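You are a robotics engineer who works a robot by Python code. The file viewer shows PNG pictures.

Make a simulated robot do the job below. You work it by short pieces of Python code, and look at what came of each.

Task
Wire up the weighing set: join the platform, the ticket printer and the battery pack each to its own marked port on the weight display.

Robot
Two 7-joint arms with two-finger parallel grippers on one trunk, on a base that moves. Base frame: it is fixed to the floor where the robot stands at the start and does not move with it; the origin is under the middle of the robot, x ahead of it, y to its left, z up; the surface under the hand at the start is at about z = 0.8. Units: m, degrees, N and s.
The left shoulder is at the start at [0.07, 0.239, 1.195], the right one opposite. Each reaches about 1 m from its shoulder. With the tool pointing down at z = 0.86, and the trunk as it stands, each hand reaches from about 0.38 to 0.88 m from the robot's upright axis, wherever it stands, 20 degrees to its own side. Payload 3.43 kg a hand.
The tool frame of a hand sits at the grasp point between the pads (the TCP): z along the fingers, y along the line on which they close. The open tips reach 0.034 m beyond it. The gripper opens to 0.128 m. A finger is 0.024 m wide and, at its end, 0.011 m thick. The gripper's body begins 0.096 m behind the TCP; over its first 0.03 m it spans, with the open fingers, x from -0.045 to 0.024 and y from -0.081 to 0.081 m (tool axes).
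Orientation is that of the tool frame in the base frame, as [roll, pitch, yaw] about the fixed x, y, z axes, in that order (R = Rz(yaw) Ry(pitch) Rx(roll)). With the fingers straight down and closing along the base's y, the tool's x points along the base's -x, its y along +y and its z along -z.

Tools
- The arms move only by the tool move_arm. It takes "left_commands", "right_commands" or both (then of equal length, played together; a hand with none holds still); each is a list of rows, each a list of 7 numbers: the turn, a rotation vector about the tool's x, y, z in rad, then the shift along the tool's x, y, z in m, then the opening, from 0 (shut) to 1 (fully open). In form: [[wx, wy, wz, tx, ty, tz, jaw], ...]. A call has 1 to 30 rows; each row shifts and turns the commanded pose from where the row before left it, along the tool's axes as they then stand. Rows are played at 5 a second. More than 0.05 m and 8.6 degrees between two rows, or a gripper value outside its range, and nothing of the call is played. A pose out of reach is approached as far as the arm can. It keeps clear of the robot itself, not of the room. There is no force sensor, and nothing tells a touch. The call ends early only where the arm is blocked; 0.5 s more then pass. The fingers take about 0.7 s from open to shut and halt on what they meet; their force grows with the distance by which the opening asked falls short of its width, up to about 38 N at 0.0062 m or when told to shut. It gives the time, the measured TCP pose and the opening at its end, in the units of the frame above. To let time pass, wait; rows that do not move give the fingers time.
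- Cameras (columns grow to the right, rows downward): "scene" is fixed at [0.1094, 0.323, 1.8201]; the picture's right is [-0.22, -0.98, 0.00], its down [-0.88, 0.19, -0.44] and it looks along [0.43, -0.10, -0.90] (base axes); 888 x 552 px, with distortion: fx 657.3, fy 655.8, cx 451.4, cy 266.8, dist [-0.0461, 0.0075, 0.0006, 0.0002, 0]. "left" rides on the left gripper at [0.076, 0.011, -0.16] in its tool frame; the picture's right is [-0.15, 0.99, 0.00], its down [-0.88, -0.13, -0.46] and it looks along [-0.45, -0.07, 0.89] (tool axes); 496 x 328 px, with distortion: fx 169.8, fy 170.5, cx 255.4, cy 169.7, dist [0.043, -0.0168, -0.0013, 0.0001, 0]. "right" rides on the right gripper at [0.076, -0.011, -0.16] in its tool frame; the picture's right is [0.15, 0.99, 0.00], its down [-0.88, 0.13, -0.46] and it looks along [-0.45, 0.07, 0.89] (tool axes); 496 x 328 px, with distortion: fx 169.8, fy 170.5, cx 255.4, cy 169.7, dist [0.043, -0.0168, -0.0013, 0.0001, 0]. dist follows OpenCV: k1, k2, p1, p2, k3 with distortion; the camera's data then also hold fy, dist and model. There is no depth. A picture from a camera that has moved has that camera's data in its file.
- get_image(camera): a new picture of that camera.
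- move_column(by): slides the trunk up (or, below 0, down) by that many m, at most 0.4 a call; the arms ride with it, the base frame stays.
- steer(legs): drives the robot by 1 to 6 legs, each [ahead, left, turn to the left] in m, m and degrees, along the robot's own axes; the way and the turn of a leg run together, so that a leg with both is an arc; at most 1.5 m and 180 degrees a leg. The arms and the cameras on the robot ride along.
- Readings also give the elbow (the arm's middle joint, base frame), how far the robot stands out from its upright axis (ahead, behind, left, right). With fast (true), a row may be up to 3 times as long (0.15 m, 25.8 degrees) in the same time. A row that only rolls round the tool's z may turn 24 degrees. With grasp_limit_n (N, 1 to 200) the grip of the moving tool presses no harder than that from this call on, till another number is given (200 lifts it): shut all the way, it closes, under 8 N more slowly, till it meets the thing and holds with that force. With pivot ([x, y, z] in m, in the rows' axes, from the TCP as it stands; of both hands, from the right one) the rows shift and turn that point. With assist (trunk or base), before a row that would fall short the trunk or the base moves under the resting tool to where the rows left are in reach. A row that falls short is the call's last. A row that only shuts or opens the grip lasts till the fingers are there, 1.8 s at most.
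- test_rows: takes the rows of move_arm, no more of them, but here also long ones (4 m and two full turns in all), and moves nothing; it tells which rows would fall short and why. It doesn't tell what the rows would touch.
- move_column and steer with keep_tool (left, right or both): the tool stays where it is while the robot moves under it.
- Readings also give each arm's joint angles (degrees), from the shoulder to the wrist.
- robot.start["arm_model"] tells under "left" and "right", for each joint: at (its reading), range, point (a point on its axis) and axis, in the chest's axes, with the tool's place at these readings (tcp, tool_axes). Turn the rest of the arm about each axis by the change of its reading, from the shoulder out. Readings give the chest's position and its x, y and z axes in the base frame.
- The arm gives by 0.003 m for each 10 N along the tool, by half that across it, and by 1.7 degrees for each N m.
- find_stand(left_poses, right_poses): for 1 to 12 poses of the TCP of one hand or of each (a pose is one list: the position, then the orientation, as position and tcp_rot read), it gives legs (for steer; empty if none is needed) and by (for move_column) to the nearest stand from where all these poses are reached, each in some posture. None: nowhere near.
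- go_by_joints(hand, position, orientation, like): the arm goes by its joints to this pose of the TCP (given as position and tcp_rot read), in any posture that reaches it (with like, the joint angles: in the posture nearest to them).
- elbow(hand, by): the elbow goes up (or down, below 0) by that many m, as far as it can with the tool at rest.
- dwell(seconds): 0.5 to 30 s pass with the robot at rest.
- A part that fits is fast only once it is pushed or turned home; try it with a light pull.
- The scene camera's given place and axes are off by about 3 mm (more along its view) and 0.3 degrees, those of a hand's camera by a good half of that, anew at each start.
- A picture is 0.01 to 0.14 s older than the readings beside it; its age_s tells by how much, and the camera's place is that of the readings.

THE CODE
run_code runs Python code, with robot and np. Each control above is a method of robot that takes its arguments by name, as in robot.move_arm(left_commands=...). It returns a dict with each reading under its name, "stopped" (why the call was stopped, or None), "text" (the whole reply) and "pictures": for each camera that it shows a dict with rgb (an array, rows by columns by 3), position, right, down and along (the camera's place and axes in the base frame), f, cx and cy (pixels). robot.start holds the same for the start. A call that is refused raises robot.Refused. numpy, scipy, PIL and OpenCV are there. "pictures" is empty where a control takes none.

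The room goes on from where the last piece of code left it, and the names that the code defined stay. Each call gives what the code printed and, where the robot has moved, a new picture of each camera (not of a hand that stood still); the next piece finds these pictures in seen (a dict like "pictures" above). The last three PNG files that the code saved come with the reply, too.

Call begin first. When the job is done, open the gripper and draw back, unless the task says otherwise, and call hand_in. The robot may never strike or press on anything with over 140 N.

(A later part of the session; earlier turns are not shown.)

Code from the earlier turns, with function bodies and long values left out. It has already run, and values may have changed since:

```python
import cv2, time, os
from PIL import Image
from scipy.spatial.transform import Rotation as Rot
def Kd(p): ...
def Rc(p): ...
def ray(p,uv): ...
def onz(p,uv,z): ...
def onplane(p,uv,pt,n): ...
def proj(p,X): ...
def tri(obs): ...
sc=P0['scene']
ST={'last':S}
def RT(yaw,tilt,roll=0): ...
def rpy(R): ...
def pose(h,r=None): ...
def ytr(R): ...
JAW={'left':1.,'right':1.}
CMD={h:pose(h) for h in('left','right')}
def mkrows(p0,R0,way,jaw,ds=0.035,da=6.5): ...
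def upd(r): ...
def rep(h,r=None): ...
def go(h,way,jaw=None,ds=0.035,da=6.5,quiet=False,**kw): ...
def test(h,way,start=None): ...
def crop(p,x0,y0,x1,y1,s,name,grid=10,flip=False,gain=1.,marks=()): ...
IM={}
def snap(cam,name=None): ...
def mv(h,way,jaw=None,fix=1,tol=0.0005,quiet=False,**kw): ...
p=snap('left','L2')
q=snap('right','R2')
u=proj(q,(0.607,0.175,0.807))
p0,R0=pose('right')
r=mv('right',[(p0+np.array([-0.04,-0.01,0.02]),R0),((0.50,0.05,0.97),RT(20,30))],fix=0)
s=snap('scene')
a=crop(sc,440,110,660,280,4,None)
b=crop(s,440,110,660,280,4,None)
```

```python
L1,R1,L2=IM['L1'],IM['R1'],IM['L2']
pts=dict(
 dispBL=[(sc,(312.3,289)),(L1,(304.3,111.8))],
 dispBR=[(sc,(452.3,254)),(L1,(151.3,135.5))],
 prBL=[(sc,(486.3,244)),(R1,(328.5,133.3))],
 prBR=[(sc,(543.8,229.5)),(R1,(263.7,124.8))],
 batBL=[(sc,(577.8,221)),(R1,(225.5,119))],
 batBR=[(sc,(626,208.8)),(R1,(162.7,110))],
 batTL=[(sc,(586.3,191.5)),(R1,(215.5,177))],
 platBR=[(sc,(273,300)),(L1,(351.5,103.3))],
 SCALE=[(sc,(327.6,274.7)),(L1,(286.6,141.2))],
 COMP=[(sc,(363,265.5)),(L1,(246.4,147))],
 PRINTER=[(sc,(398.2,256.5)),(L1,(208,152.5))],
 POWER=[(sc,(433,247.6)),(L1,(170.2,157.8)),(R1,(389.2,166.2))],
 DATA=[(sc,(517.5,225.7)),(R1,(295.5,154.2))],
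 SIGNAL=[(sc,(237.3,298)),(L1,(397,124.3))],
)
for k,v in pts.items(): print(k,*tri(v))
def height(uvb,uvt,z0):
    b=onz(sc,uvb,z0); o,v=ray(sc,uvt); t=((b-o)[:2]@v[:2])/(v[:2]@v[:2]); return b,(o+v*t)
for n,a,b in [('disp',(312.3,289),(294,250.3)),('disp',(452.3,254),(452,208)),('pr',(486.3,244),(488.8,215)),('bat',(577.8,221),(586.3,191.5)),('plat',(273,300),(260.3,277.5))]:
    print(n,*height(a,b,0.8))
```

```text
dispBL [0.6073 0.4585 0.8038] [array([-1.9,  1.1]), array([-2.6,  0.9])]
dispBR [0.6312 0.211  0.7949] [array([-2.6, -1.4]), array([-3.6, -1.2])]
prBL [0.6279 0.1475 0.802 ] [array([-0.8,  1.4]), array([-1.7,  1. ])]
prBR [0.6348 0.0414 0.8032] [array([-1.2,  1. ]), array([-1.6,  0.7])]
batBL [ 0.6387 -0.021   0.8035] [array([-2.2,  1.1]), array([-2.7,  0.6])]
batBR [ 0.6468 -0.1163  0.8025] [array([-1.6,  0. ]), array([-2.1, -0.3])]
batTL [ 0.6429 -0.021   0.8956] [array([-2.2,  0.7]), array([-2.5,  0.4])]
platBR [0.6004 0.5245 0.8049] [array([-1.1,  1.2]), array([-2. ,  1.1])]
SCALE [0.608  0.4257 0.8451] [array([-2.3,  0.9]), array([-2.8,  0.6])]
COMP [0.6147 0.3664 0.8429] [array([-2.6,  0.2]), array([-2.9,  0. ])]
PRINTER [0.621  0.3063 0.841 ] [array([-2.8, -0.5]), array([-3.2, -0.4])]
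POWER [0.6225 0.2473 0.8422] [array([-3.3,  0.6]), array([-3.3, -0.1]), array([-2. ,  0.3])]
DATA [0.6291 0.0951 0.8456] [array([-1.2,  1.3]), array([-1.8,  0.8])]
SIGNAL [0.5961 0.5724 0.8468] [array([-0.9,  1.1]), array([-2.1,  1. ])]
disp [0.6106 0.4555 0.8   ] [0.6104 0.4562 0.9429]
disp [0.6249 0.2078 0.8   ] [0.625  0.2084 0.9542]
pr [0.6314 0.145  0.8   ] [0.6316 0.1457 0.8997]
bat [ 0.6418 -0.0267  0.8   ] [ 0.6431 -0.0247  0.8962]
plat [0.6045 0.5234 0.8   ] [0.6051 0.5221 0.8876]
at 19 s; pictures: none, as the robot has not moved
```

```python
TZ=0.802
# boxes: front-left-bottom corner, yaw, width (to the right), depth, height
BOX=dict(disp=((0.609,0.458),3.5,0.25,0.125,0.15),plat=((0.589,0.722),3.5,0.20,0.16,0.092),pr=((0.629,0.147),3.5,0.108,0.135,0.11),bat=((0.640,-0.021),3.5,0.098,0.13,0.135))
def grid(xs,ys,zs): return np.array(np.meshgrid(xs,ys,zs)).reshape(3,-1).T
def gpts(op):
    F=[]
    for z in np.linspace(0.034,-0.096,14):
        th=0.011+max(0,(0.02-z))*0.16
        for s in(1,-1): F.append(grid([-.012,0,.012],[s*op/2,s*(op/2+th)],[z]))
    F=np.vstack(F)
    B=grid(np.linspace(-.045,.024,4),np.linspace(-.085,.085,12),np.linspace(-.096,-.175,5))
    C=grid(np.linspace(.03,.098,4),[-.035,0,.035],[-.185,-.145])
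    a=np.linspace(0,2*np.pi,12,endpoint=False)
    W=np.vstack([np.c_[.055*np.cos(a),.055*np.sin(a),np.full(12,z)] for z in(-.18,-.22,-.26,-.29)])
    return dict(fing=F,body=B,cam=C,wrist=W)
def boxd(X,b):
    (x,y),yaw,w,d,h=b;c,s=np.cos(np.radians(yaw)),np.sin(np.radians(yaw))
    D=X-np.array([x,y,TZ]);L=np.c_[D[:,0]*c+D[:,1]*s-d/2,-D[:,0]*s+D[:,1]*c+w/2,D[:,2]-h/2]
    q=np.abs(L)-np.array([d,w,h])/2
    return np.linalg.norm(np.maximum(q,0),axis=1)+np.minimum(q.max(1),0)
def clear(p,R,op):
    out={}
    for n,G in gpts(op).items():
        X=np.array(p)+G@R.T
        out[n+'-table']=X[:,2].min()-TZ
        for k,b in BOX.items(): out[n+'-'+k]=boxd(X,b).min()
        out[n+'-shelf']=0.80-X[:,0].max()
    return out
def pathclear(h,way,op,start=None):
    p0,R0=start or pose(h);best={}
    for p1,R1 in way:
        p1=np.array(p1,float);w=Rot.from_matrix(R0.T@R1).as_rotvec()
        n=int(max(np.linalg.norm(p1-p0)/0.01,np.degrees(np.linalg.norm(w))/3))+1
        for t in np.linspace(0,1,n+1)[1:]:
            for k,v in clear(p0+t*(p1-p0),R0@Rot.from_rotvec(w*t).as_matrix(),op).items(): best[k]=min(best.get(k,9),v)
        p0,R0=p1,R1
    return sorted([(round(float(v)*1e3,1),k) for k,v in best.items()])[:3]
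def mv(h,way,jaw=None,fix=0,tol=0.0005,quiet=False,margin=8,rebase=True,**kw):
    op=max(ST['last'][h+'_opening'],0.128*(JAW[h] if jaw is None else jaw))
    c=pathclear(h,way,op)
    if c[0][0]<margin: raise RuntimeError('clearance '+str(c))
    if rebase: CMD[h]=pose(h)
    r=go(h,way,jaw,quiet=True,**kw)
    for i in range(fix):
        if r['stopped']: break
        p,R=pose(h);e=np.linalg.norm(p-way[-1][0])
        if e>0.005: print('LARGE ERROR, no fix');break
        if e<tol and np.degrees(Rot.from_matrix(R.T@way[-1][1]).magnitude())<0.2: break
        CMD[h]=(p,R); r=go(h,way[-1:],quiet=True)
    if not quiet: rep(h); print('   clear',c)
    return r
def test(h,way,op=None):
    rows=mkrows(*pose(h),way,JAW[h],0.3,45)
    r=robot.test_rows(**{h+'_commands':rows}); print(len(rows),r['text'],pathclear(h,way,op or ST['last'][h+'_opening'])); return r
print(sorted((round(v*1e3),k) for k,v in clear((0.57,0.15,0.88),RT(55,30),.128).items())[:2])
test('left',[((0.42,0.48,0.92),RT(-45,45)),((0.37,0.45,0.90),RT(-88,55)),((0.37,0.45,0.87),RT(-88,63))])
test('left',[((0.47,0.53,0.92),RT(0,45)),((0.50,0.54,0.87),RT(0,63))]);
```

```text
[(-17, 'fing-pr'), (43, 'fing-table')]
4 every row is in reach [(35.6, 'fing-table'), (46.5, 'cam-table'), (90.2, 'body-table')]
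2 every row is in reach [(40.5, 'fing-table'), (46.5, 'cam-table'), (59.7, 'fing-plat')]
at 19 s; pictures: scene
```

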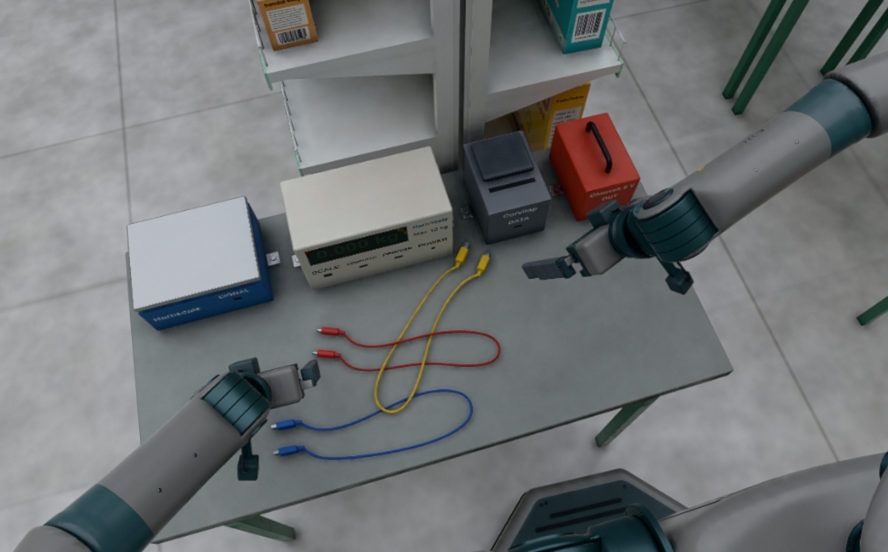

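```python
r=mv('left',[((0.42,0.48,0.92),RT(-45,45)),((0.37,0.47,0.90),RT(-88,55))])
p=snap('left','L3')
r=mv('left',[((0.37,0.455,0.86),RT(-88,63))])
p=snap('left','L4')
u=proj(p,(0.37,0.535,0.807));print(u);crop(p,u[0]-90,u[1]-50,u[0]+90,u[1]+50,8,'a.png',flip=True,gain=1.3);
```

```text
left t 22.3 p [0.3714 0.4698 0.8977] ytr [-87.88  55.1   -0.06] open 0.1279 err mm [ 1.4 -0.2 -2.3] q [-35.9, 117.9, -26.2, 101.8, 10.1, 59.1, 30.0] elb [0.2005, 0.625, 1.3337] stopped None
   clear [(35.6, 'fing-table'), (100.9, 'cam-table'), (106.1, 'fing-plat')]
left t 23.2 p [0.3694 0.455  0.8623] ytr [-88.44  63.2   -0.27] open 0.1279 err mm [-0.6  0.   2.3] q [-49.1, 110.6, -12.9, 96.7, 8.5, 63.5, 29.8] elb [0.2012, 0.6394, 1.2671] stopped None
   clear [(31.9, 'fing-table'), (36.5, 'cam-table'), (80.2, 'body-table')]
[238.6558  64.4731]
at 23 s; pictures: scene, left, a.png
```

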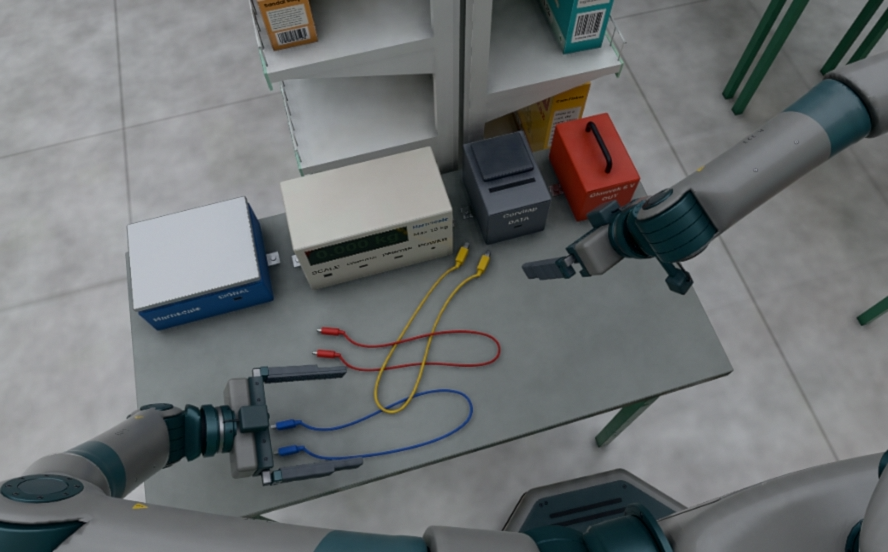

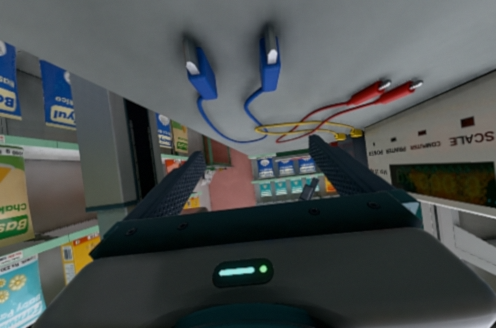

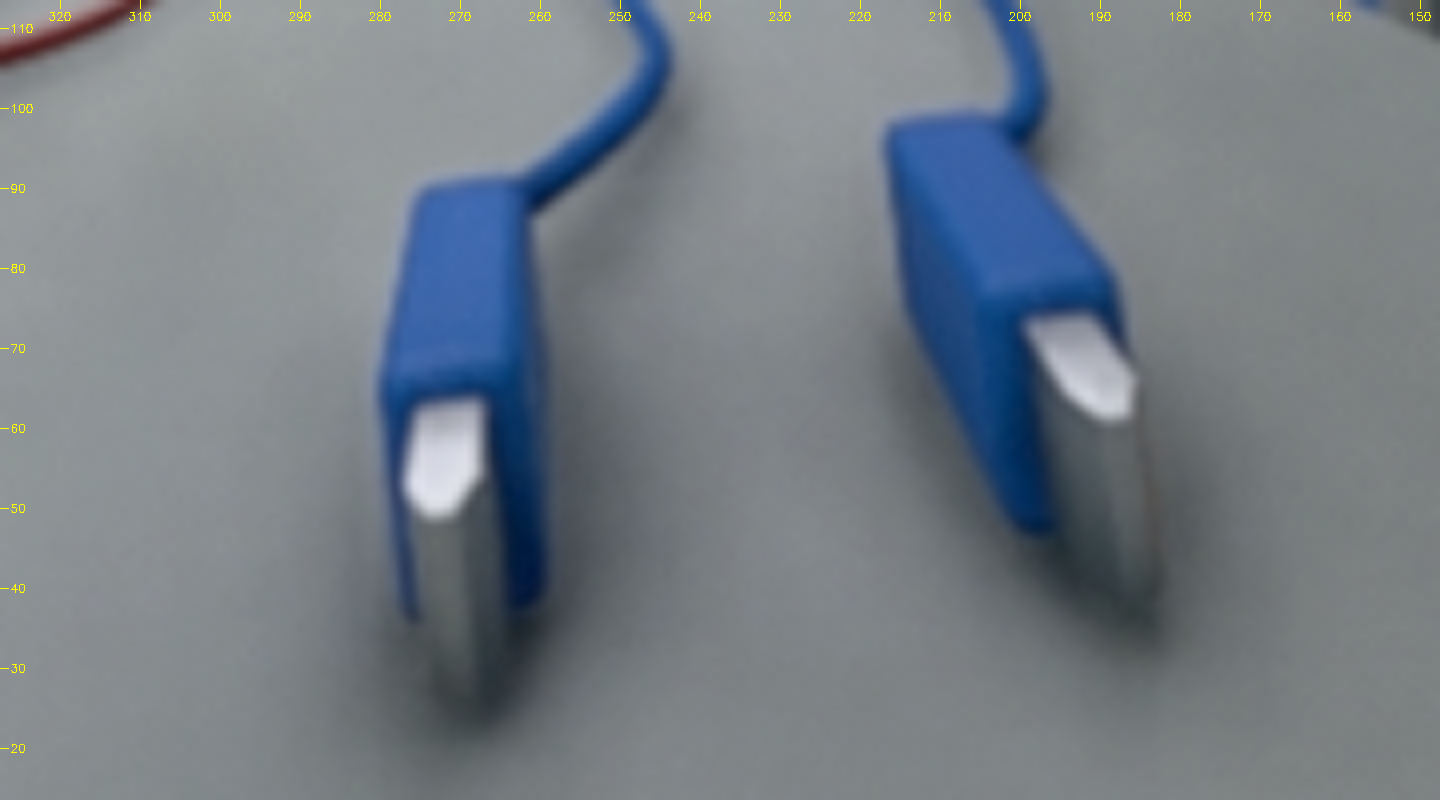

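```python
rep('left')
r=upd(robot.dwell(seconds=1.0)); rep('left')
r=mv('left',[((0.37,0.43,0.86),RT(-88,63))],rebase=False)
r=upd(robot.dwell(seconds=1.0)); rep('left')
p=snap('left','L5')
r=mv('left',[((0.42,0.46,0.89),RT(-45,50)),((0.47,0.53,0.865),RT(0,60))],rebase=False)
r=upd(robot.dwell(seconds=1.0)); rep('left')
p=snap('left','L6')
u=proj(p,(0.37,0.53,0.807));print(u);crop(p,u[0]-90,u[1]-50,u[0]+90,u[1]+50,8,'a.png',flip=True,gain=1.3);
```

```text
left t 23.2 p [0.3694 0.455  0.8623] ytr [-88.44  63.2   -0.27] open 0.1279 err mm [-0.6  0.   2.3] q [-49.1, 110.6, -12.9, 96.7, 8.5, 63.5, 29.8] elb [0.2012, 0.6394, 1.2671] stopped None
left t 24.2 p [0.3696 0.4554 0.8621] ytr [-88.16  63.    -0.18] open 0.1279 err mm [-0.4  0.4  2.1] q [-49.0, 110.6, -13.0, 96.8, 8.6, 63.4, 29.8] elb [0.1966, 0.6442, 1.2663] stopped None
left t 24.9 p [0.3701 0.4293 0.8597] ytr [-88.26  63.    -0.18] open 0.1279 err mm [ 0.1 -0.7 -0.3] q [-49.8, 111.4, -11.7, 100.6, 9.6, 59.5, 29.6] elb [0.2041, 0.6421, 1.2729] stopped None
   clear [(31.9, 'fing-table'), (36.5, 'cam-table'), (80.2, 'body-table')]
left t 25.9 p [0.3699 0.4294 0.8596] ytr [-88.26  63.    -0.18] open 0.1279 err mm [-0.1 -0.6 -0.4] q [-49.8, 111.4, -11.7, 100.6, 9.6, 59.4, 29.5] elb [0.2041, 0.6421, 1.2729] stopped None
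left t 29.6 p [0.4702 0.5294 0.8671] ytr [-0.17 59.7  -0.1 ] open 0.1279 err mm [ 0.2 -0.6  2.1] q [10.0, 98.1, -61.6, 127.0, 142.4, 37.5, -54.5] elb [0.0765, 0.6698, 1.2348] stopped None
   clear [(32.4, 'fing-table'), (40.1, 'cam-table'), (82.3, 'body-table')]
left t 30.6 p [0.4702 0.5295 0.8669] ytr [-0.07 59.7  -0.1 ] open 0.1279 err mm [ 0.2 -0.5  1.9] q [10.0, 98.1, -61.6, 127.0, 142.4, 37.5, -54.5] elb [0.0765, 0.6698, 1.2348] stopped None
[224.9329  23.2822]
at 31 s; pictures: scene, left, a.png
```

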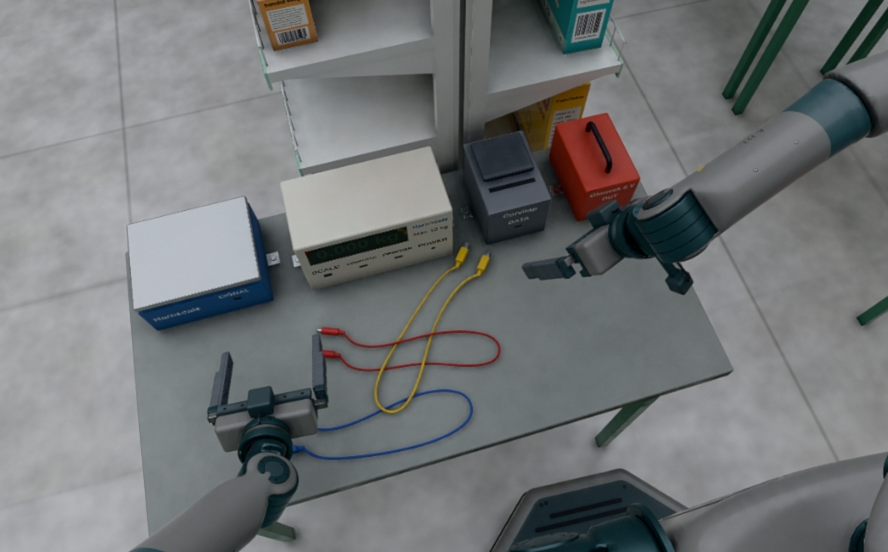

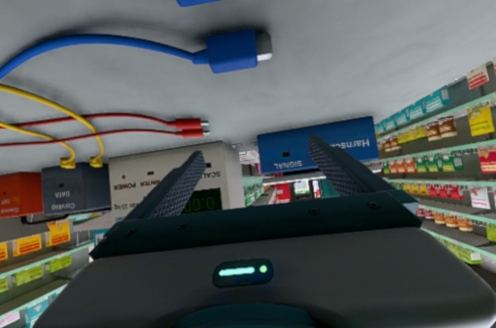

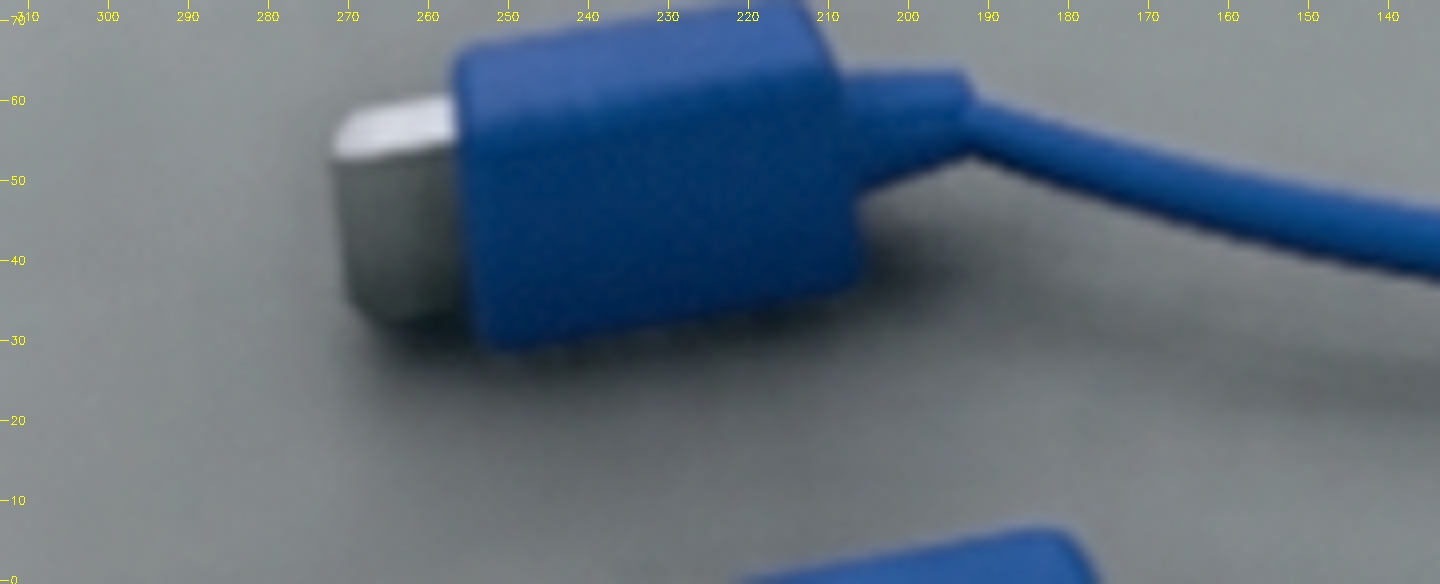

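```python
def mv2(h,way,**kw):
    kw.setdefault('rebase',False); return mv(h,way,**kw)
def settle(t=0.5): return upd(robot.dwell(seconds=t))
mv('right',[((0.48,-0.15,1.02),RT(10,30))])
views=[((0.53,0.50,0.90),RT(3,45)),((0.53,0.55,0.88),RT(-20,35)),((0.54,0.45,0.88),RT(-30,45)),((0.555,0.39,0.875),RT(3,30)),((0.55,0.30,0.88),RT(3,40)),((0.53,0.34,0.89),RT(30,40)),((0.48,0.38,0.95),RT(3,25)),((0.54,0.44,0.90),RT(10,55,15))]
cs=[]
for i,v in enumerate(views):
    mv2('left',[v],quiet=True); settle(); rep('left')
    p=snap('left','C%d'%i); cs.append(p['rgb'][::-1,::-1])
Image.fromarray(np.vstack([np.hstack(cs[:4]),np.hstack(cs[4:])])).save('a.png')
```

```text
right t 32.5 p [ 0.4844 -0.1285  1.0141] ytr [11.55 29.8   0.78] open 0.1278 err mm [ 4.4 21.5 -5.9] q [113.5, 36.8, -113.4, 144.2, 62.6, -72.6, 102.0] elb [0.4064, -0.4729, 1.3336] stopped None
   clear [(62.7, 'fing-bat'), (77.1, 'fing-pr'), (122.1, 'fing-table')]
left t 35.3 p [0.5298 0.4981 0.9008] ytr [ 2.7 45.   0. ] open 0.1279 err mm [-0.2 -1.9  0.8] q [-38.4, 127.1, -15.9, 127.9, 163.8, 36.7, -38.5] elb [0.2527, 0.5869, 1.3746] stopped None
left t 37.1 p [0.53   0.5474 0.8816] ytr [-20.01  34.9   -0.16] open 0.1279 err mm [ 0.  -2.6  1.6] q [-29.8, 116.9, -16.8, 109.8, 135.9, -3.2, -35.9] elb [0.1903, 0.6266, 1.3389] stopped None
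Traceback (most recent call last):
  File "code12", line 9, in <module>
    mv2('left',[v],quiet=True); settle(); rep('left')
    ~~~^^^^^^^^^^^^^^^^^^^^^^^
  File "code12", line 3, in mv2
    kw.setdefault('rebase',False); return mv(h,way,**kw)
                                          ~~^^^^^^^^^^^^
  File "code9", line 42, in mv
    if c[0][0]<margin: raise RuntimeError('clearance '+str(c))
                       ^^^^^^^^^^^^^^^^^^^^^^^^^^^^^^^^^^^^^^^
RuntimeError: clearance [(1.4, 'fing-plat'), (32.4, 'fing-disp'), (44.5, 'fing-table')]
at 37 s; pictures: scene, right, left
```

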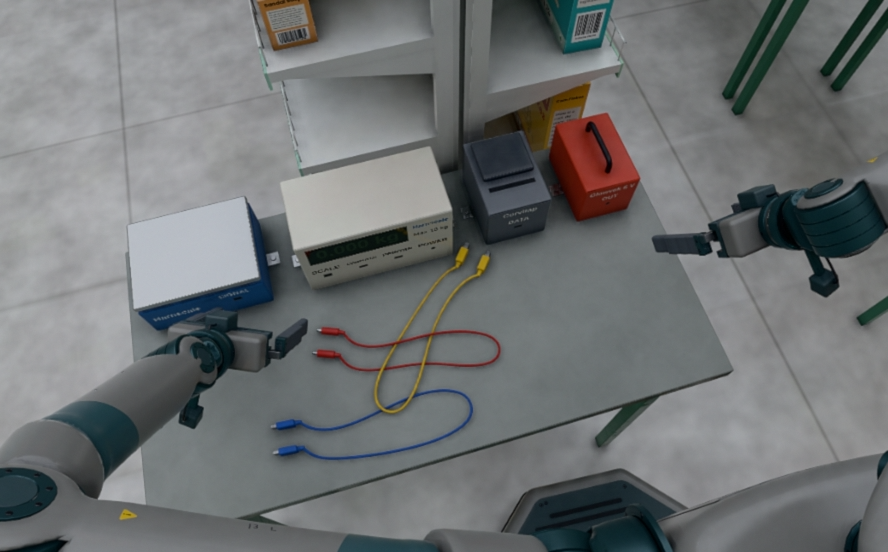

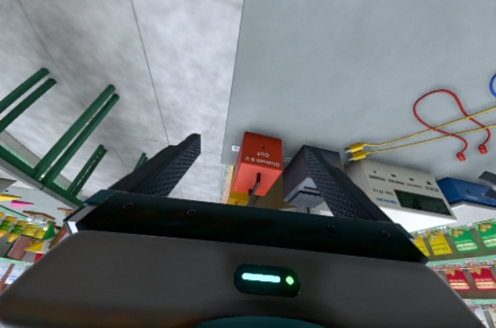

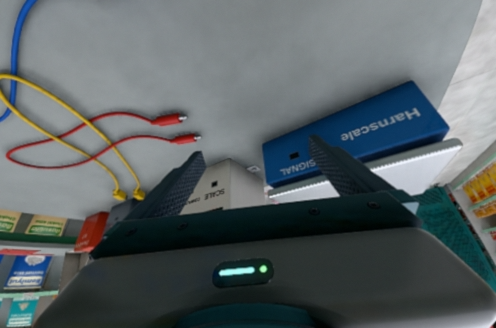

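```python
_go=go
def go(h,way,jaw=None,ds=0.035,da=6.5,quiet=False,**kw):
    if jaw is not None: JAW[h]=jaw
    rows=mkrows(*CMD[h],way,JAW[h],ds,da)
    for i in range(0,len(rows),30):
        r=upd(robot.move_arm(**{h+'_commands':rows[i:i+30]},**kw))
        extra=[l for l in r['text'].split('\n') if not l.startswith(('clock','left_','right_','trunk travel','robot x','stands out','chest','left joints','right joints'))]
        if extra: print('TEXT:',extra)
        if r['stopped'] or any('short' in l for l in extra):
            print('STOPPED',r['stopped']); CMD[h]=pose(h); r['stopped']=r['stopped'] or 'short'; return r
    CMD[h]=(np.array(way[-1][0],float),way[-1][1])
    e=np.linalg.norm(pose(h)[0]-CMD[h][0])
    if e>0.006: print('WARNING error %.1f mm'%(e*1e3))
    if not quiet: rep(h)
    return r
CMD['right']=pose('right')
views=[((0.52,0.42,0.88),RT(-25,45)),((0.555,0.39,0.875),RT(3,30)),((0.55,0.30,0.88),RT(3,40)),((0.52,0.34,0.89),RT(30,40)),((0.48,0.38,0.95),RT(3,25)),((0.54,0.44,0.90),RT(10,55,15))]
for i,v in enumerate(views):
    mv2('left',[v],quiet=True); settle(); rep('left')
    p=snap('left','C%d'%(i+2)); cs.append(p['rgb'][::-1,::-1])
Image.fromarray(np.vstack([np.hstack(cs[:4]),np.hstack(cs[4:])])).save('a.png')
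```

```text
left t 39.0 p [0.5205 0.4197 0.8792] ytr [-25.27  44.8   -0.07] open 0.1279 err mm [ 0.5 -0.3 -0.8] q [-42.1, 123.6, -11.5, 125.8, 136.6, 23.5, -37.3] elb [0.2488, 0.599, 1.3473] stopped None
TEXT: ['left hand out of reach, approached as far as the arm can: row 4 (row 4: joint 2, 5 at its end (1 is at the shoulder); short by 0.005 m and 3.0 degrees)']
STOPPED None
left t 40.9 p [0.5445 0.3988 0.8756] ytr [-5.22 34.2  -0.91] open 0.1279 err mm [-0.7 -0.9 -1.3] q [-49.4, 146.6, -8.6, 128.5, 164.4, 32.1, -24.8] elb [0.364, 0.4806, 1.4013] stopped None
TEXT: ['left hand out of reach, approached as far as the arm can: row 1 (row 1: joint 2, 5 at its end (1 is at the shoulder); short by 0.031 m and 3.0 degrees)']
STOPPED None
left t 42.2 p [0.5441 0.3962 0.8765] ytr [-5.28 34.71 -1.56] open 0.1279 err mm [-0.1 -0.1  0. ] q [-49.5, 146.1, -8.2, 128.7, 164.1, 32.5, -24.7] elb [0.3576, 0.4799, 1.3985] stopped None
TEXT: ['left hand out of reach, approached as far as the arm can: row 1 (row 1: joint 2, 5 at its end (1 is at the shoulder); short by 0.011 m and 5.0 degrees)']
STOPPED None
left t 43.1 p [0.5448 0.3951 0.8766] ytr [-4.75 35.12 -1.64] open 0.1279 err mm [ 1.1 -0.7  0.3] q [-49.7, 146.0, -8.1, 129.1, 164.3, 33.5, -24.6] elb [0.3602, 0.4817, 1.3989] stopped None
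TEXT: ['left hand out of reach, approached as far as the arm can: row 1 (row 1: joint 2, 5 at its end (1 is at the shoulder); short by 0.028 m and 4.0 degrees)']
STOPPED None
left t 44.3 p [0.5412 0.3955 0.882 ] ytr [-4.34 34.62 -1.65] open 0.1279 err mm [1.4 0.1 1.6] q [-48.7, 146.4, -8.7, 129.8, 164.7, 33.2, -24.3] elb [0.3538, 0.4814, 1.4028] stopped None
TEXT: ['left hand out of reach, approached as far as the arm can: row 1 (row 1: joint 2, 5 at its end (1 is at the shoulder); short by 0.004 m and 3.0 degrees)']
STOPPED None
left t 45.5 p [0.5387 0.402  0.8823] ytr [-3.42 36.9  -0.56] open 0.1279 err mm [ 0.1  0.  -0.1] q [-49.0, 146.6, -9.8, 130.8, 163.9, 37.2, -23.6] elb [0.3571, 0.479, 1.4003] stopped None
at 45 s; pictures: scene, left, a.png
```

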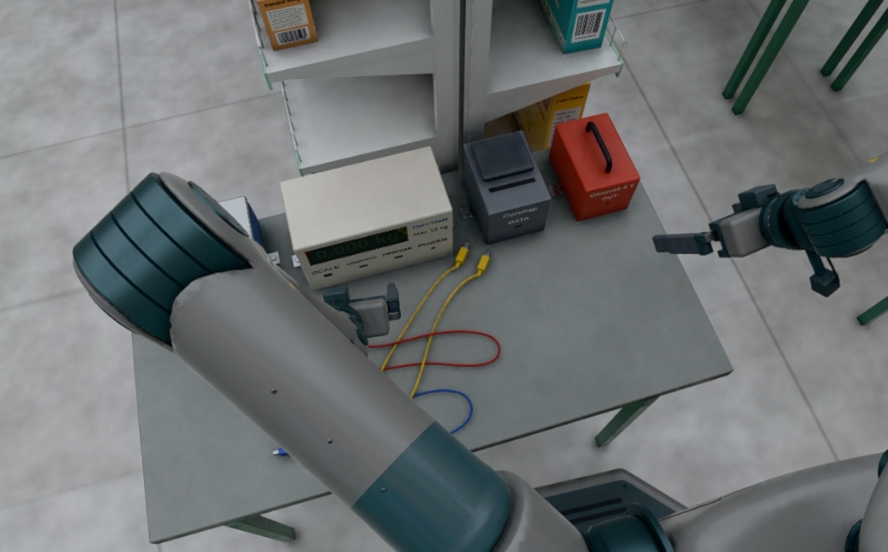

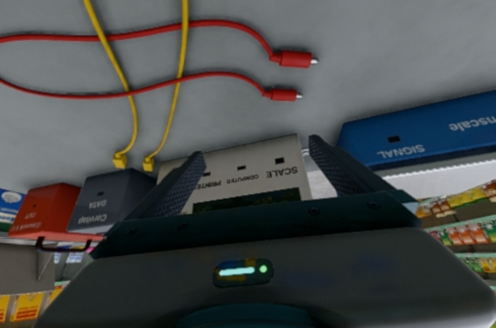

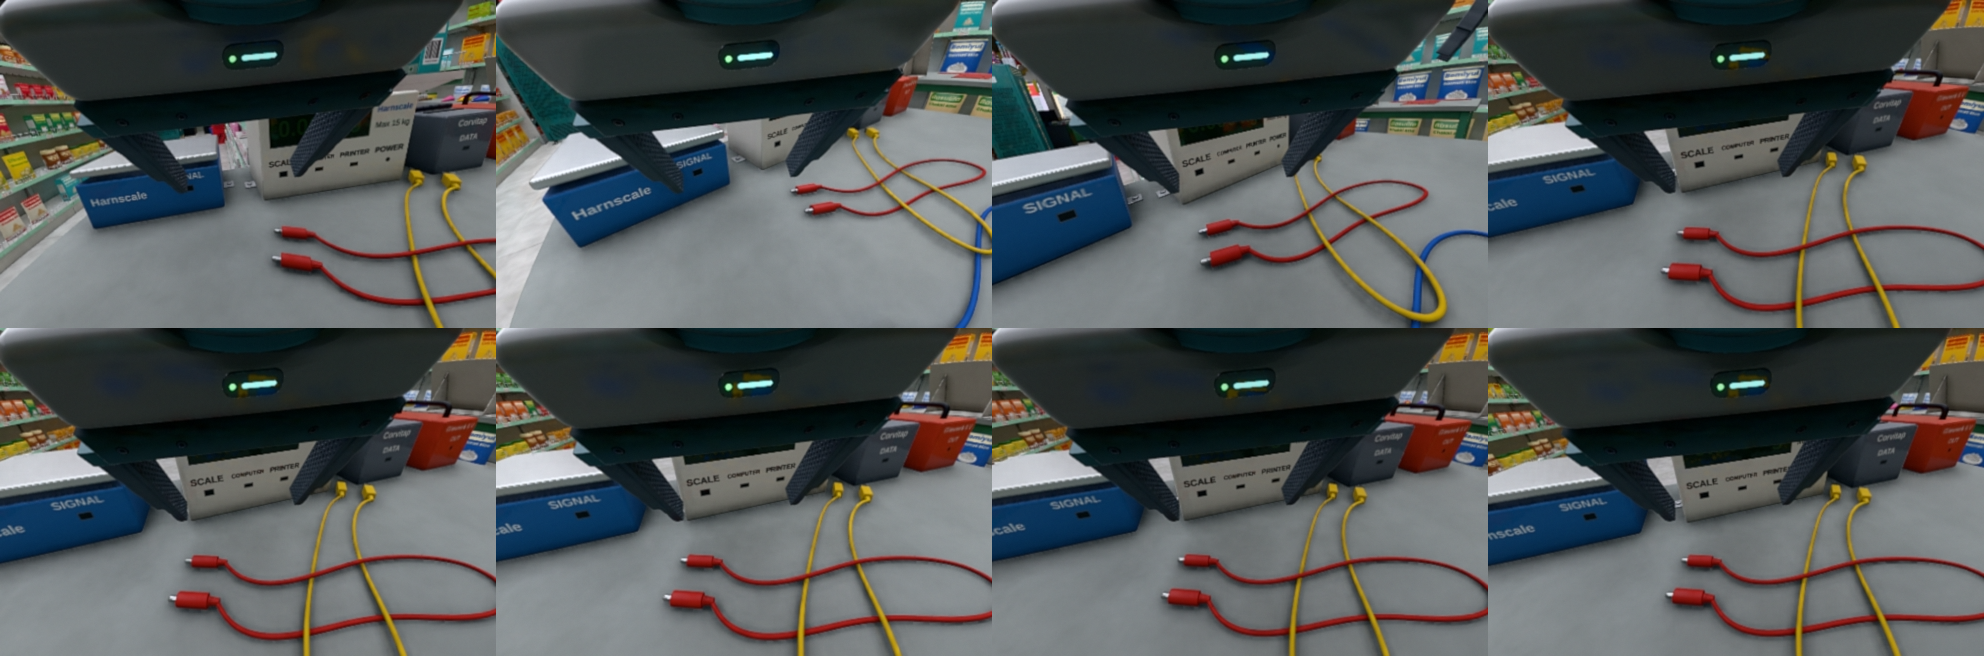

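```python
p0,R0=pose('left')
mv('left',[((0.53,0.46,0.98),R0),((0.50,0.50,1.08),RT(-5,33))])
r=upd(robot.steer(legs=[[-0.10,0,0]])); print(r['text'])
r=upd(robot.go_by_joints(hand='left',position=[0.45,0.47,1.08],orientation=rpy(RT(3,30)),like=[20,80,-15,125,55,-70,55]))
CMD['left']=(np.array([0.45,0.47,1.08]),RT(3,30)); CMD['right']=pose('right'); rep('left'); rep('right')
```

```text
left t 47.6 p [0.5019 0.4995 1.0789] ytr [-5.15 33.3  -0.08] open 0.1279 err mm [ 1.9 -0.5 -1.1] q [-6.7, 143.8, -27.6, 126.2, 137.7, -5.9, -6.0] elb [0.1388, 0.5043, 1.525] stopped None
   clear [(38.8, 'fing-disp'), (40.2, 'fing-plat'), (53.3, 'fing-table')]
clock: 49.5
left_position: [0.4022, 0.5011, 1.0784]
left_tcp_rot: [-180.0, 32.9, 174.9]
left_opening: 0.1279
left_joint angles: [-6.8, 143.9, -27.5, 126.1, 137.7, -6.1, -5.9]
left_elbow: [0.0411, 0.5015, 1.5276]
right_position: [0.3885, -0.1279, 1.0133]
right_tcp_rot: [179.3, 29.6, -169.0]
right_opening: 0.1278
right_joint angles: [114.4, 36.9, -113.0, 144.1, 64.0, -72.6, 101.5]
right_elbow: [0.3085, -0.4735, 1.3338]
trunk travel left (down, up): [-0.675, 0.265]
robot x, y, heading: [-0.0988, -0.0005, 0.4]
stands out: [0.536, 0.299, 0.591, 0.551]
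chest position: [-0.0942, 0.0007, 1.1954]
chest axes: [[1.0, 0.0021, -0.0038], [-0.0021, 1.0, -0.0008], [0.0038, 0.0008, 1.0]]
left t 53.5 p [0.4519 0.4705 1.08  ] ytr [ 3.1  29.7  -0.17] open 0.1279 err mm [1.9 0.5 0. ] q [47.9, 72.1, -22.0, 122.6, 72.8, -97.4, 40.4] elb [0.0991, 0.6447, 1.1191] stopped None
right t 53.5 p [ 0.3885 -0.1284  1.0138] ytr [11.55 29.9   0.78] open 0.1278 err mm [0. 0. 0.] q [114.6, 36.9, -112.9, 144.3, 64.2, -72.6, 101.6] elb [0.3044, -0.4698, 1.3309] stopped None
at 54 s; pictures: scene, right, left
```

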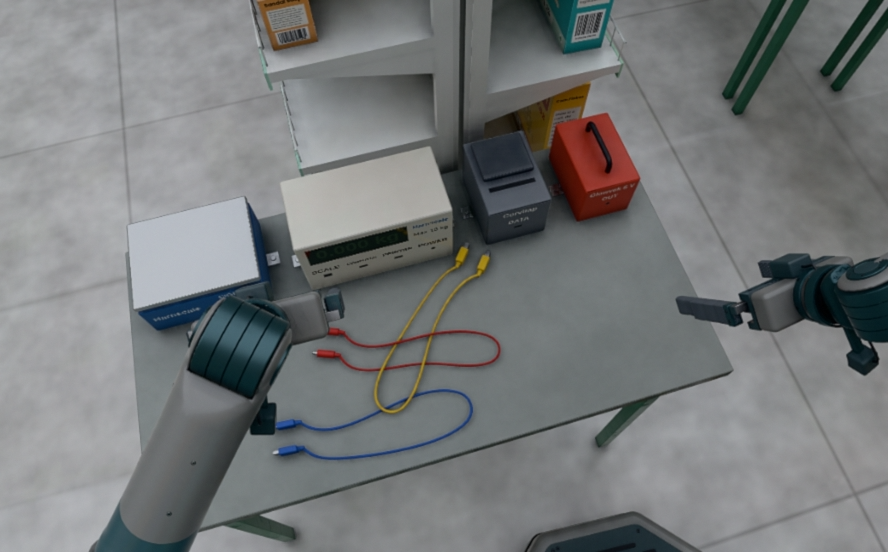

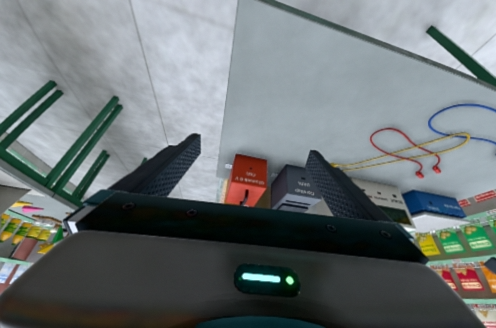

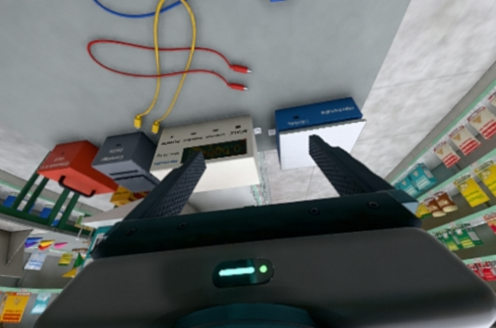

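```python
def look(h,v,name,**kw):
    r=mv2(h,v if isinstance(v,list) else [v],quiet=True,**kw)
    if r['stopped']: raise RuntimeError('stopped')
    settle(); rep(h); return snap(h,name)
def sheet(ps,name,n=4):
    ims=[p['rgb'][::-1,::-1] for p in ps]
    while len(ims)%n: ims.append(np.zeros_like(ims[0]))
    Image.fromarray(np.vstack([np.hstack(ims[i:i+n]) for i in range(0,len(ims),n)])).save(name)
views=[((0.48,0.42,0.95),RT(3,25)),((0.555,0.57,0.872),RT(3,30)),((0.52,0.50,0.88),RT(25,40)),((0.565,0.42,0.872),RT(3,30)),((0.54,0.44,0.90),RT(10,50,15)),((0.53,0.36,0.88),RT(-25,40)),
 ((0.57,0.29,0.872),RT(3,30)),((0.52,0.30,0.89),RT(25,40)),((0.54,0.20,0.88),RT(-10,45))]
ps=[look('left',v,'D%d'%i) for i,v in enumerate(views)]
sheet(ps,'a.png',3)
```

```text
left t 55.6 p [0.4801 0.42   0.9512] ytr [ 3.16 25.2  -0.09] open 0.1279 err mm [0.1 0.  1.2] q [40.3, 62.9, -30.6, 121.0, 59.7, -93.1, 43.9] elb [0.1291, 0.6144, 1.0507] stopped None
left t 57.9 p [0.5539 0.5701 0.8718] ytr [ 2.95 30.1  -0.09] open 0.1279 err mm [-1.1  0.1 -0.2] q [32.8, 65.0, -28.6, 93.7, 59.9, -69.0, 19.2] elb [0.1002, 0.6239, 1.0473] stopped None
left t 59.8 p [0.5198 0.4999 0.8773] ytr [25.19 40.    0.23] open 0.1279 err mm [-0.2 -0.1 -2.7] q [25.8, 60.9, -28.1, 115.3, 31.5, -81.4, 60.3] elb [0.0931, 0.6051, 1.0041] stopped None
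left t 61.7 p [0.5656 0.4208 0.8706] ytr [ 3.05 29.9  -0.26] open 0.1279 err mm [ 0.6  0.8 -1.4] q [37.9, 53.7, -34.0, 106.0, 47.3, -81.5, 35.9] elb [0.1542, 0.5754, 0.997] stopped None
left t 63.6 p [0.5404 0.4404 0.899 ] ytr [ 9.74 50.07 14.96] open 0.1279 err mm [ 0.4  0.4 -1. ] q [29.3, 57.5, -36.3, 121.2, 16.7, -81.0, 47.8] elb [0.1134, 0.591, 0.9917] stopped None
left t 65.8 p [0.5298 0.3588 0.8785] ytr [-25.1  40.   -0. ] open 0.1279 err mm [-0.2 -1.2 -1.5] q [33.1, 62.5, -38.0, 114.6, 57.7, -58.9, 16.5] elb [0.1094, 0.6109, 1.0289] stopped None
left t 67.9 p [0.5704 0.2885 0.8721] ytr [ 2.95 30.1   0.09] open 0.1279 err mm [ 0.4 -1.5  0.1] q [44.5, 42.0, -43.7, 111.3, 38.7, -91.7, 48.6] elb [0.2211, 0.513, 0.9724] stopped None
left t 69.8 p [0.5197 0.2977 0.8907] ytr [25.37 40.1  -0.15] open 0.1279 err mm [-0.3 -2.3  0.7] q [40.2, 40.3, -45.4, 124.0, 19.7, -106.7, 72.6] elb [0.21, 0.5005, 0.946] stopped None
left t 71.9 p [0.54   0.1996 0.8801] ytr [-9.84 45.   -0.14] open 0.1279 err mm [ 0.  -0.4  0.1] q [41.1, 42.0, -51.4, 123.9, 25.3, -81.0, 51.5] elb [0.2081, 0.5079, 0.9524] stopped None
at 72 s; pictures: scene, left, a.png
```

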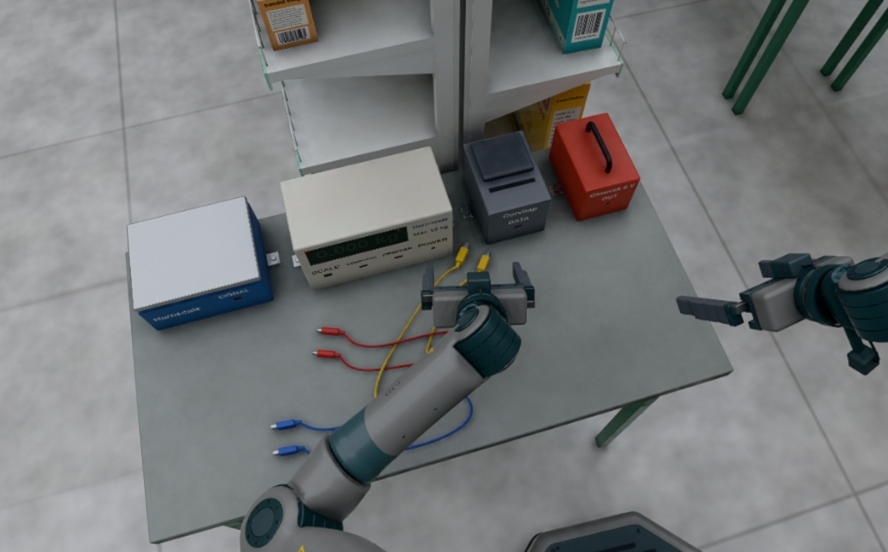

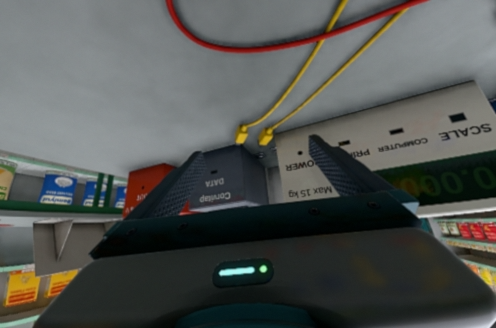

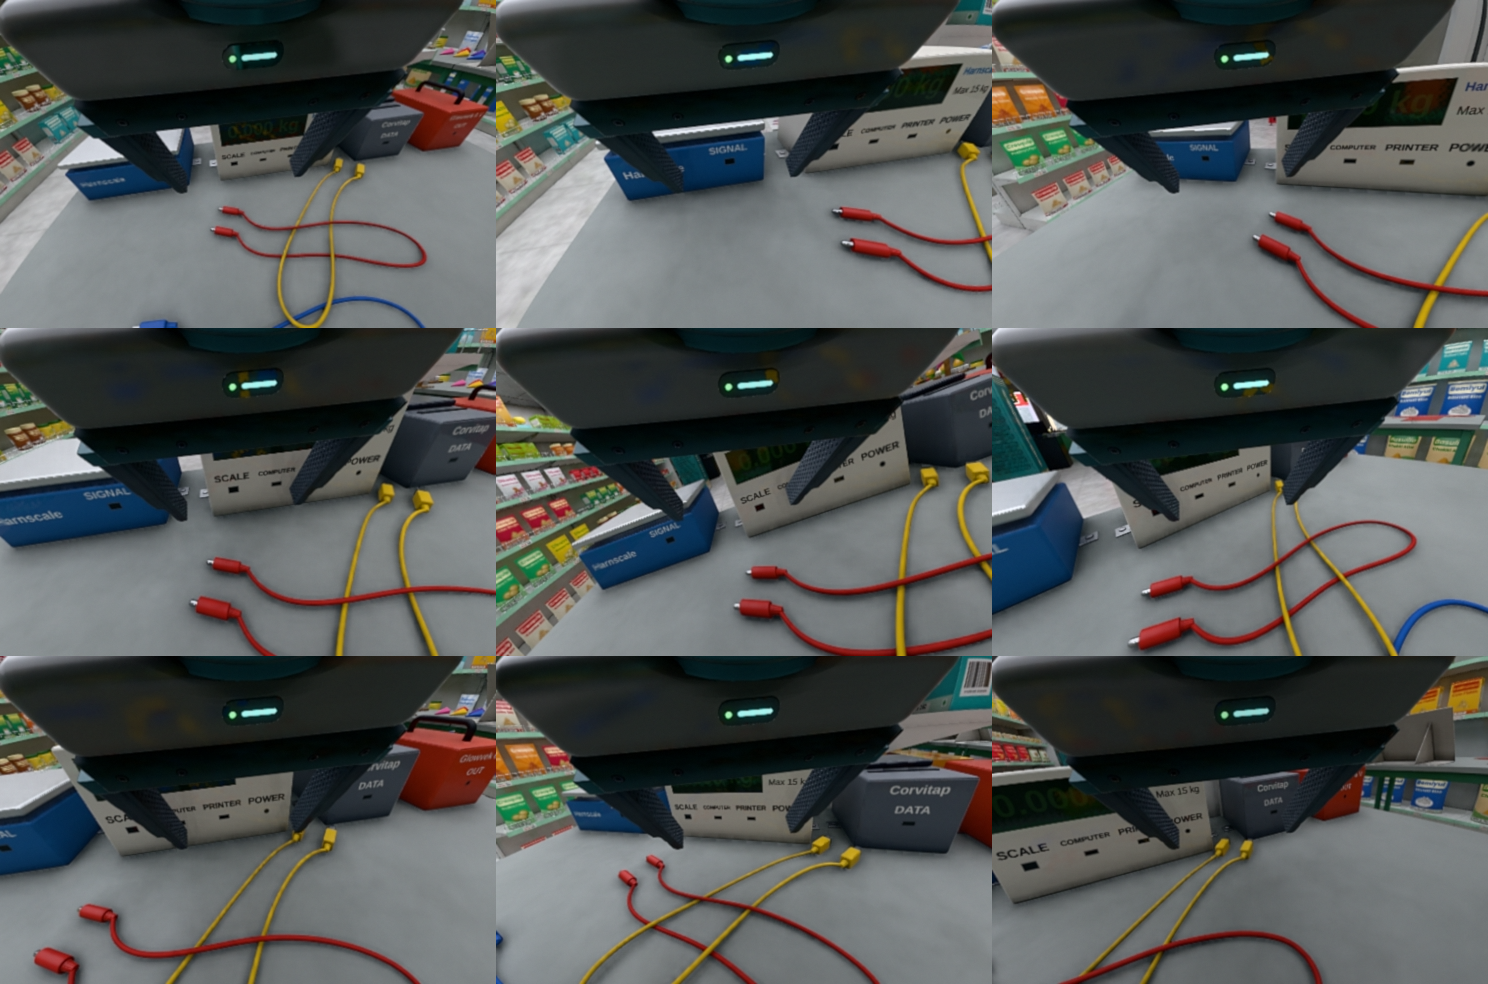

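```python
from scipy import ndimage as ndi
from scipy.optimize import least_squares
PORT=dict(SIGNAL=[0.596,0.572,0.845],SCALE=[0.609,0.425,0.843],COMP=[0.613,0.366,0.843],PRINTER=[0.617,0.306,0.843],POWER=[0.621,0.247,0.843],DATA=[0.630,0.095,0.845],OUT=[0.644,-0.069,0.845])
PORT={k:np.array(v) for k,v in PORT.items()}
FY=3.5
def fax(yaw=None):
    a=np.radians(FY if yaw is None else yaw); return np.array([np.cos(a),np.sin(a),0]),np.array([-np.sin(a),np.cos(a),0]),np.array([0,0,1.])
MOUNT={'left':np.zeros(6),'right':np.zeros(6),'scene':np.zeros(6)}
def cor(p,m=None):
    m=MOUNT[p.get('cam','scene')] if m is None else m
    R=Rc(p); R2=R@Rot.from_rotvec(m[:3]).as_matrix(); q=dict(p)
    q['position']=np.array(p['position'])+R@m[3:6]; q['right'],q['down'],q['along']=R2.T; q['cam']='done'; return q
MOUNT['done']=np.zeros(6)
def rectify(p,c,u,v,hw,hh,res=0.00025):
    a=np.arange(-hw,hw+res/2,res);b=np.arange(-hh,hh+res/2,res)
    A,B=np.meshgrid(a,b);X=c+A[...,None]*u+B[...,None]*v
    uv=proj(p,X.reshape(-1,3)).reshape(*A.shape,2).astype(np.float32)
    return cv2.remap(p['rgb'],uv[...,0],uv[...,1],cv2.INTER_CUBIC),A,B,uv
def findport(p,name,search=0.008):
    p=cor(p);f,l,up=fax();c=PORT[name]
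    if (c-p['position'])@p['along']<0.05: return None
    u0=proj(p,c)
    if not(12<u0[0]<p['rgb'].shape[1]-12 and 8<u0[1]<p['rgb'].shape[0]-8): return None
    im,A,B,uv=rectify(p,c,-l,-up,0.02,0.014)
    g=(im.astype(float)/255)**1.0
    g=g.sum(2)/3 if name not in('SIGNAL','OUT') else g[...,2 if name=='SIGNAL' else 0]
    gs=ndi.gaussian_filter(g,(4,6));m=(np.abs(A)<search)&(np.abs(B)<search*.8)
    i=np.unravel_index(np.argmin(np.where(m,gs,9)),g.shape)
    bg=np.median(g[(np.abs(A-A[i])<0.013)&(np.abs(B-B[i])<0.008)]);lo=g[i]
    lab,_=ndi.label(g<(bg+lo)/2);M=lab==lab[i]
    area=M.sum()*0.0625;w=np.ptp(A[M])*1e3;h=np.ptp(B[M])*1e3
    M2=ndi.binary_dilation(M,iterations=4);wt=np.clip((bg-g)/(bg-lo)-0.2,0,0.6)*M2
    if wt.sum()==0: return None
    a=(wt*A).sum()/wt.sum();b=(wt*B).sum()/wt.sum()
    ok=lab[i]>0 and w<19 and h<12 and area>12 and lo<0.7*bg and (w>8 or name in('POWER','OUT')) and (w<10 or name not in('POWER','OUT'))
    X=c-a*l-b*up
    im=im.copy();cv2.circle(im,(int(round((a+0.02)/.00025)),int(round((b+.014)/.00025))),2,(0,255,0) if ok else (255,0,0),-1)
    return dict(uv=proj(p,X),X=X,w=w,h=h,ok=ok,im=im)
def collect(names,ports,search=0.008):
    obs=[];rows=[]
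    for n in names:
        row=[]
        for k in ports:
            d=findport(IM[n],k,search)
            im=np.zeros((113,161,3),np.uint8) if d is None else d['im']
            cv2.putText(im,n+' '+k,(2,10),0,.35,(255,255,0),1);row.append(im)
            if d and d['ok']: obs.append((n,k,d['uv'],d['w'],d['h']))
        rows.append(np.hstack(row))
    return obs,np.vstack(rows)
namesL=['L1','C0','C1','C2','C3']+['D%d'%i for i in range(9)]
obs,im=collect(namesL,list(PORT)[:6]);Image.fromarray(im).save('a.png');print(len(obs))
```

```text
58
at 72 s; pictures: a.png
```

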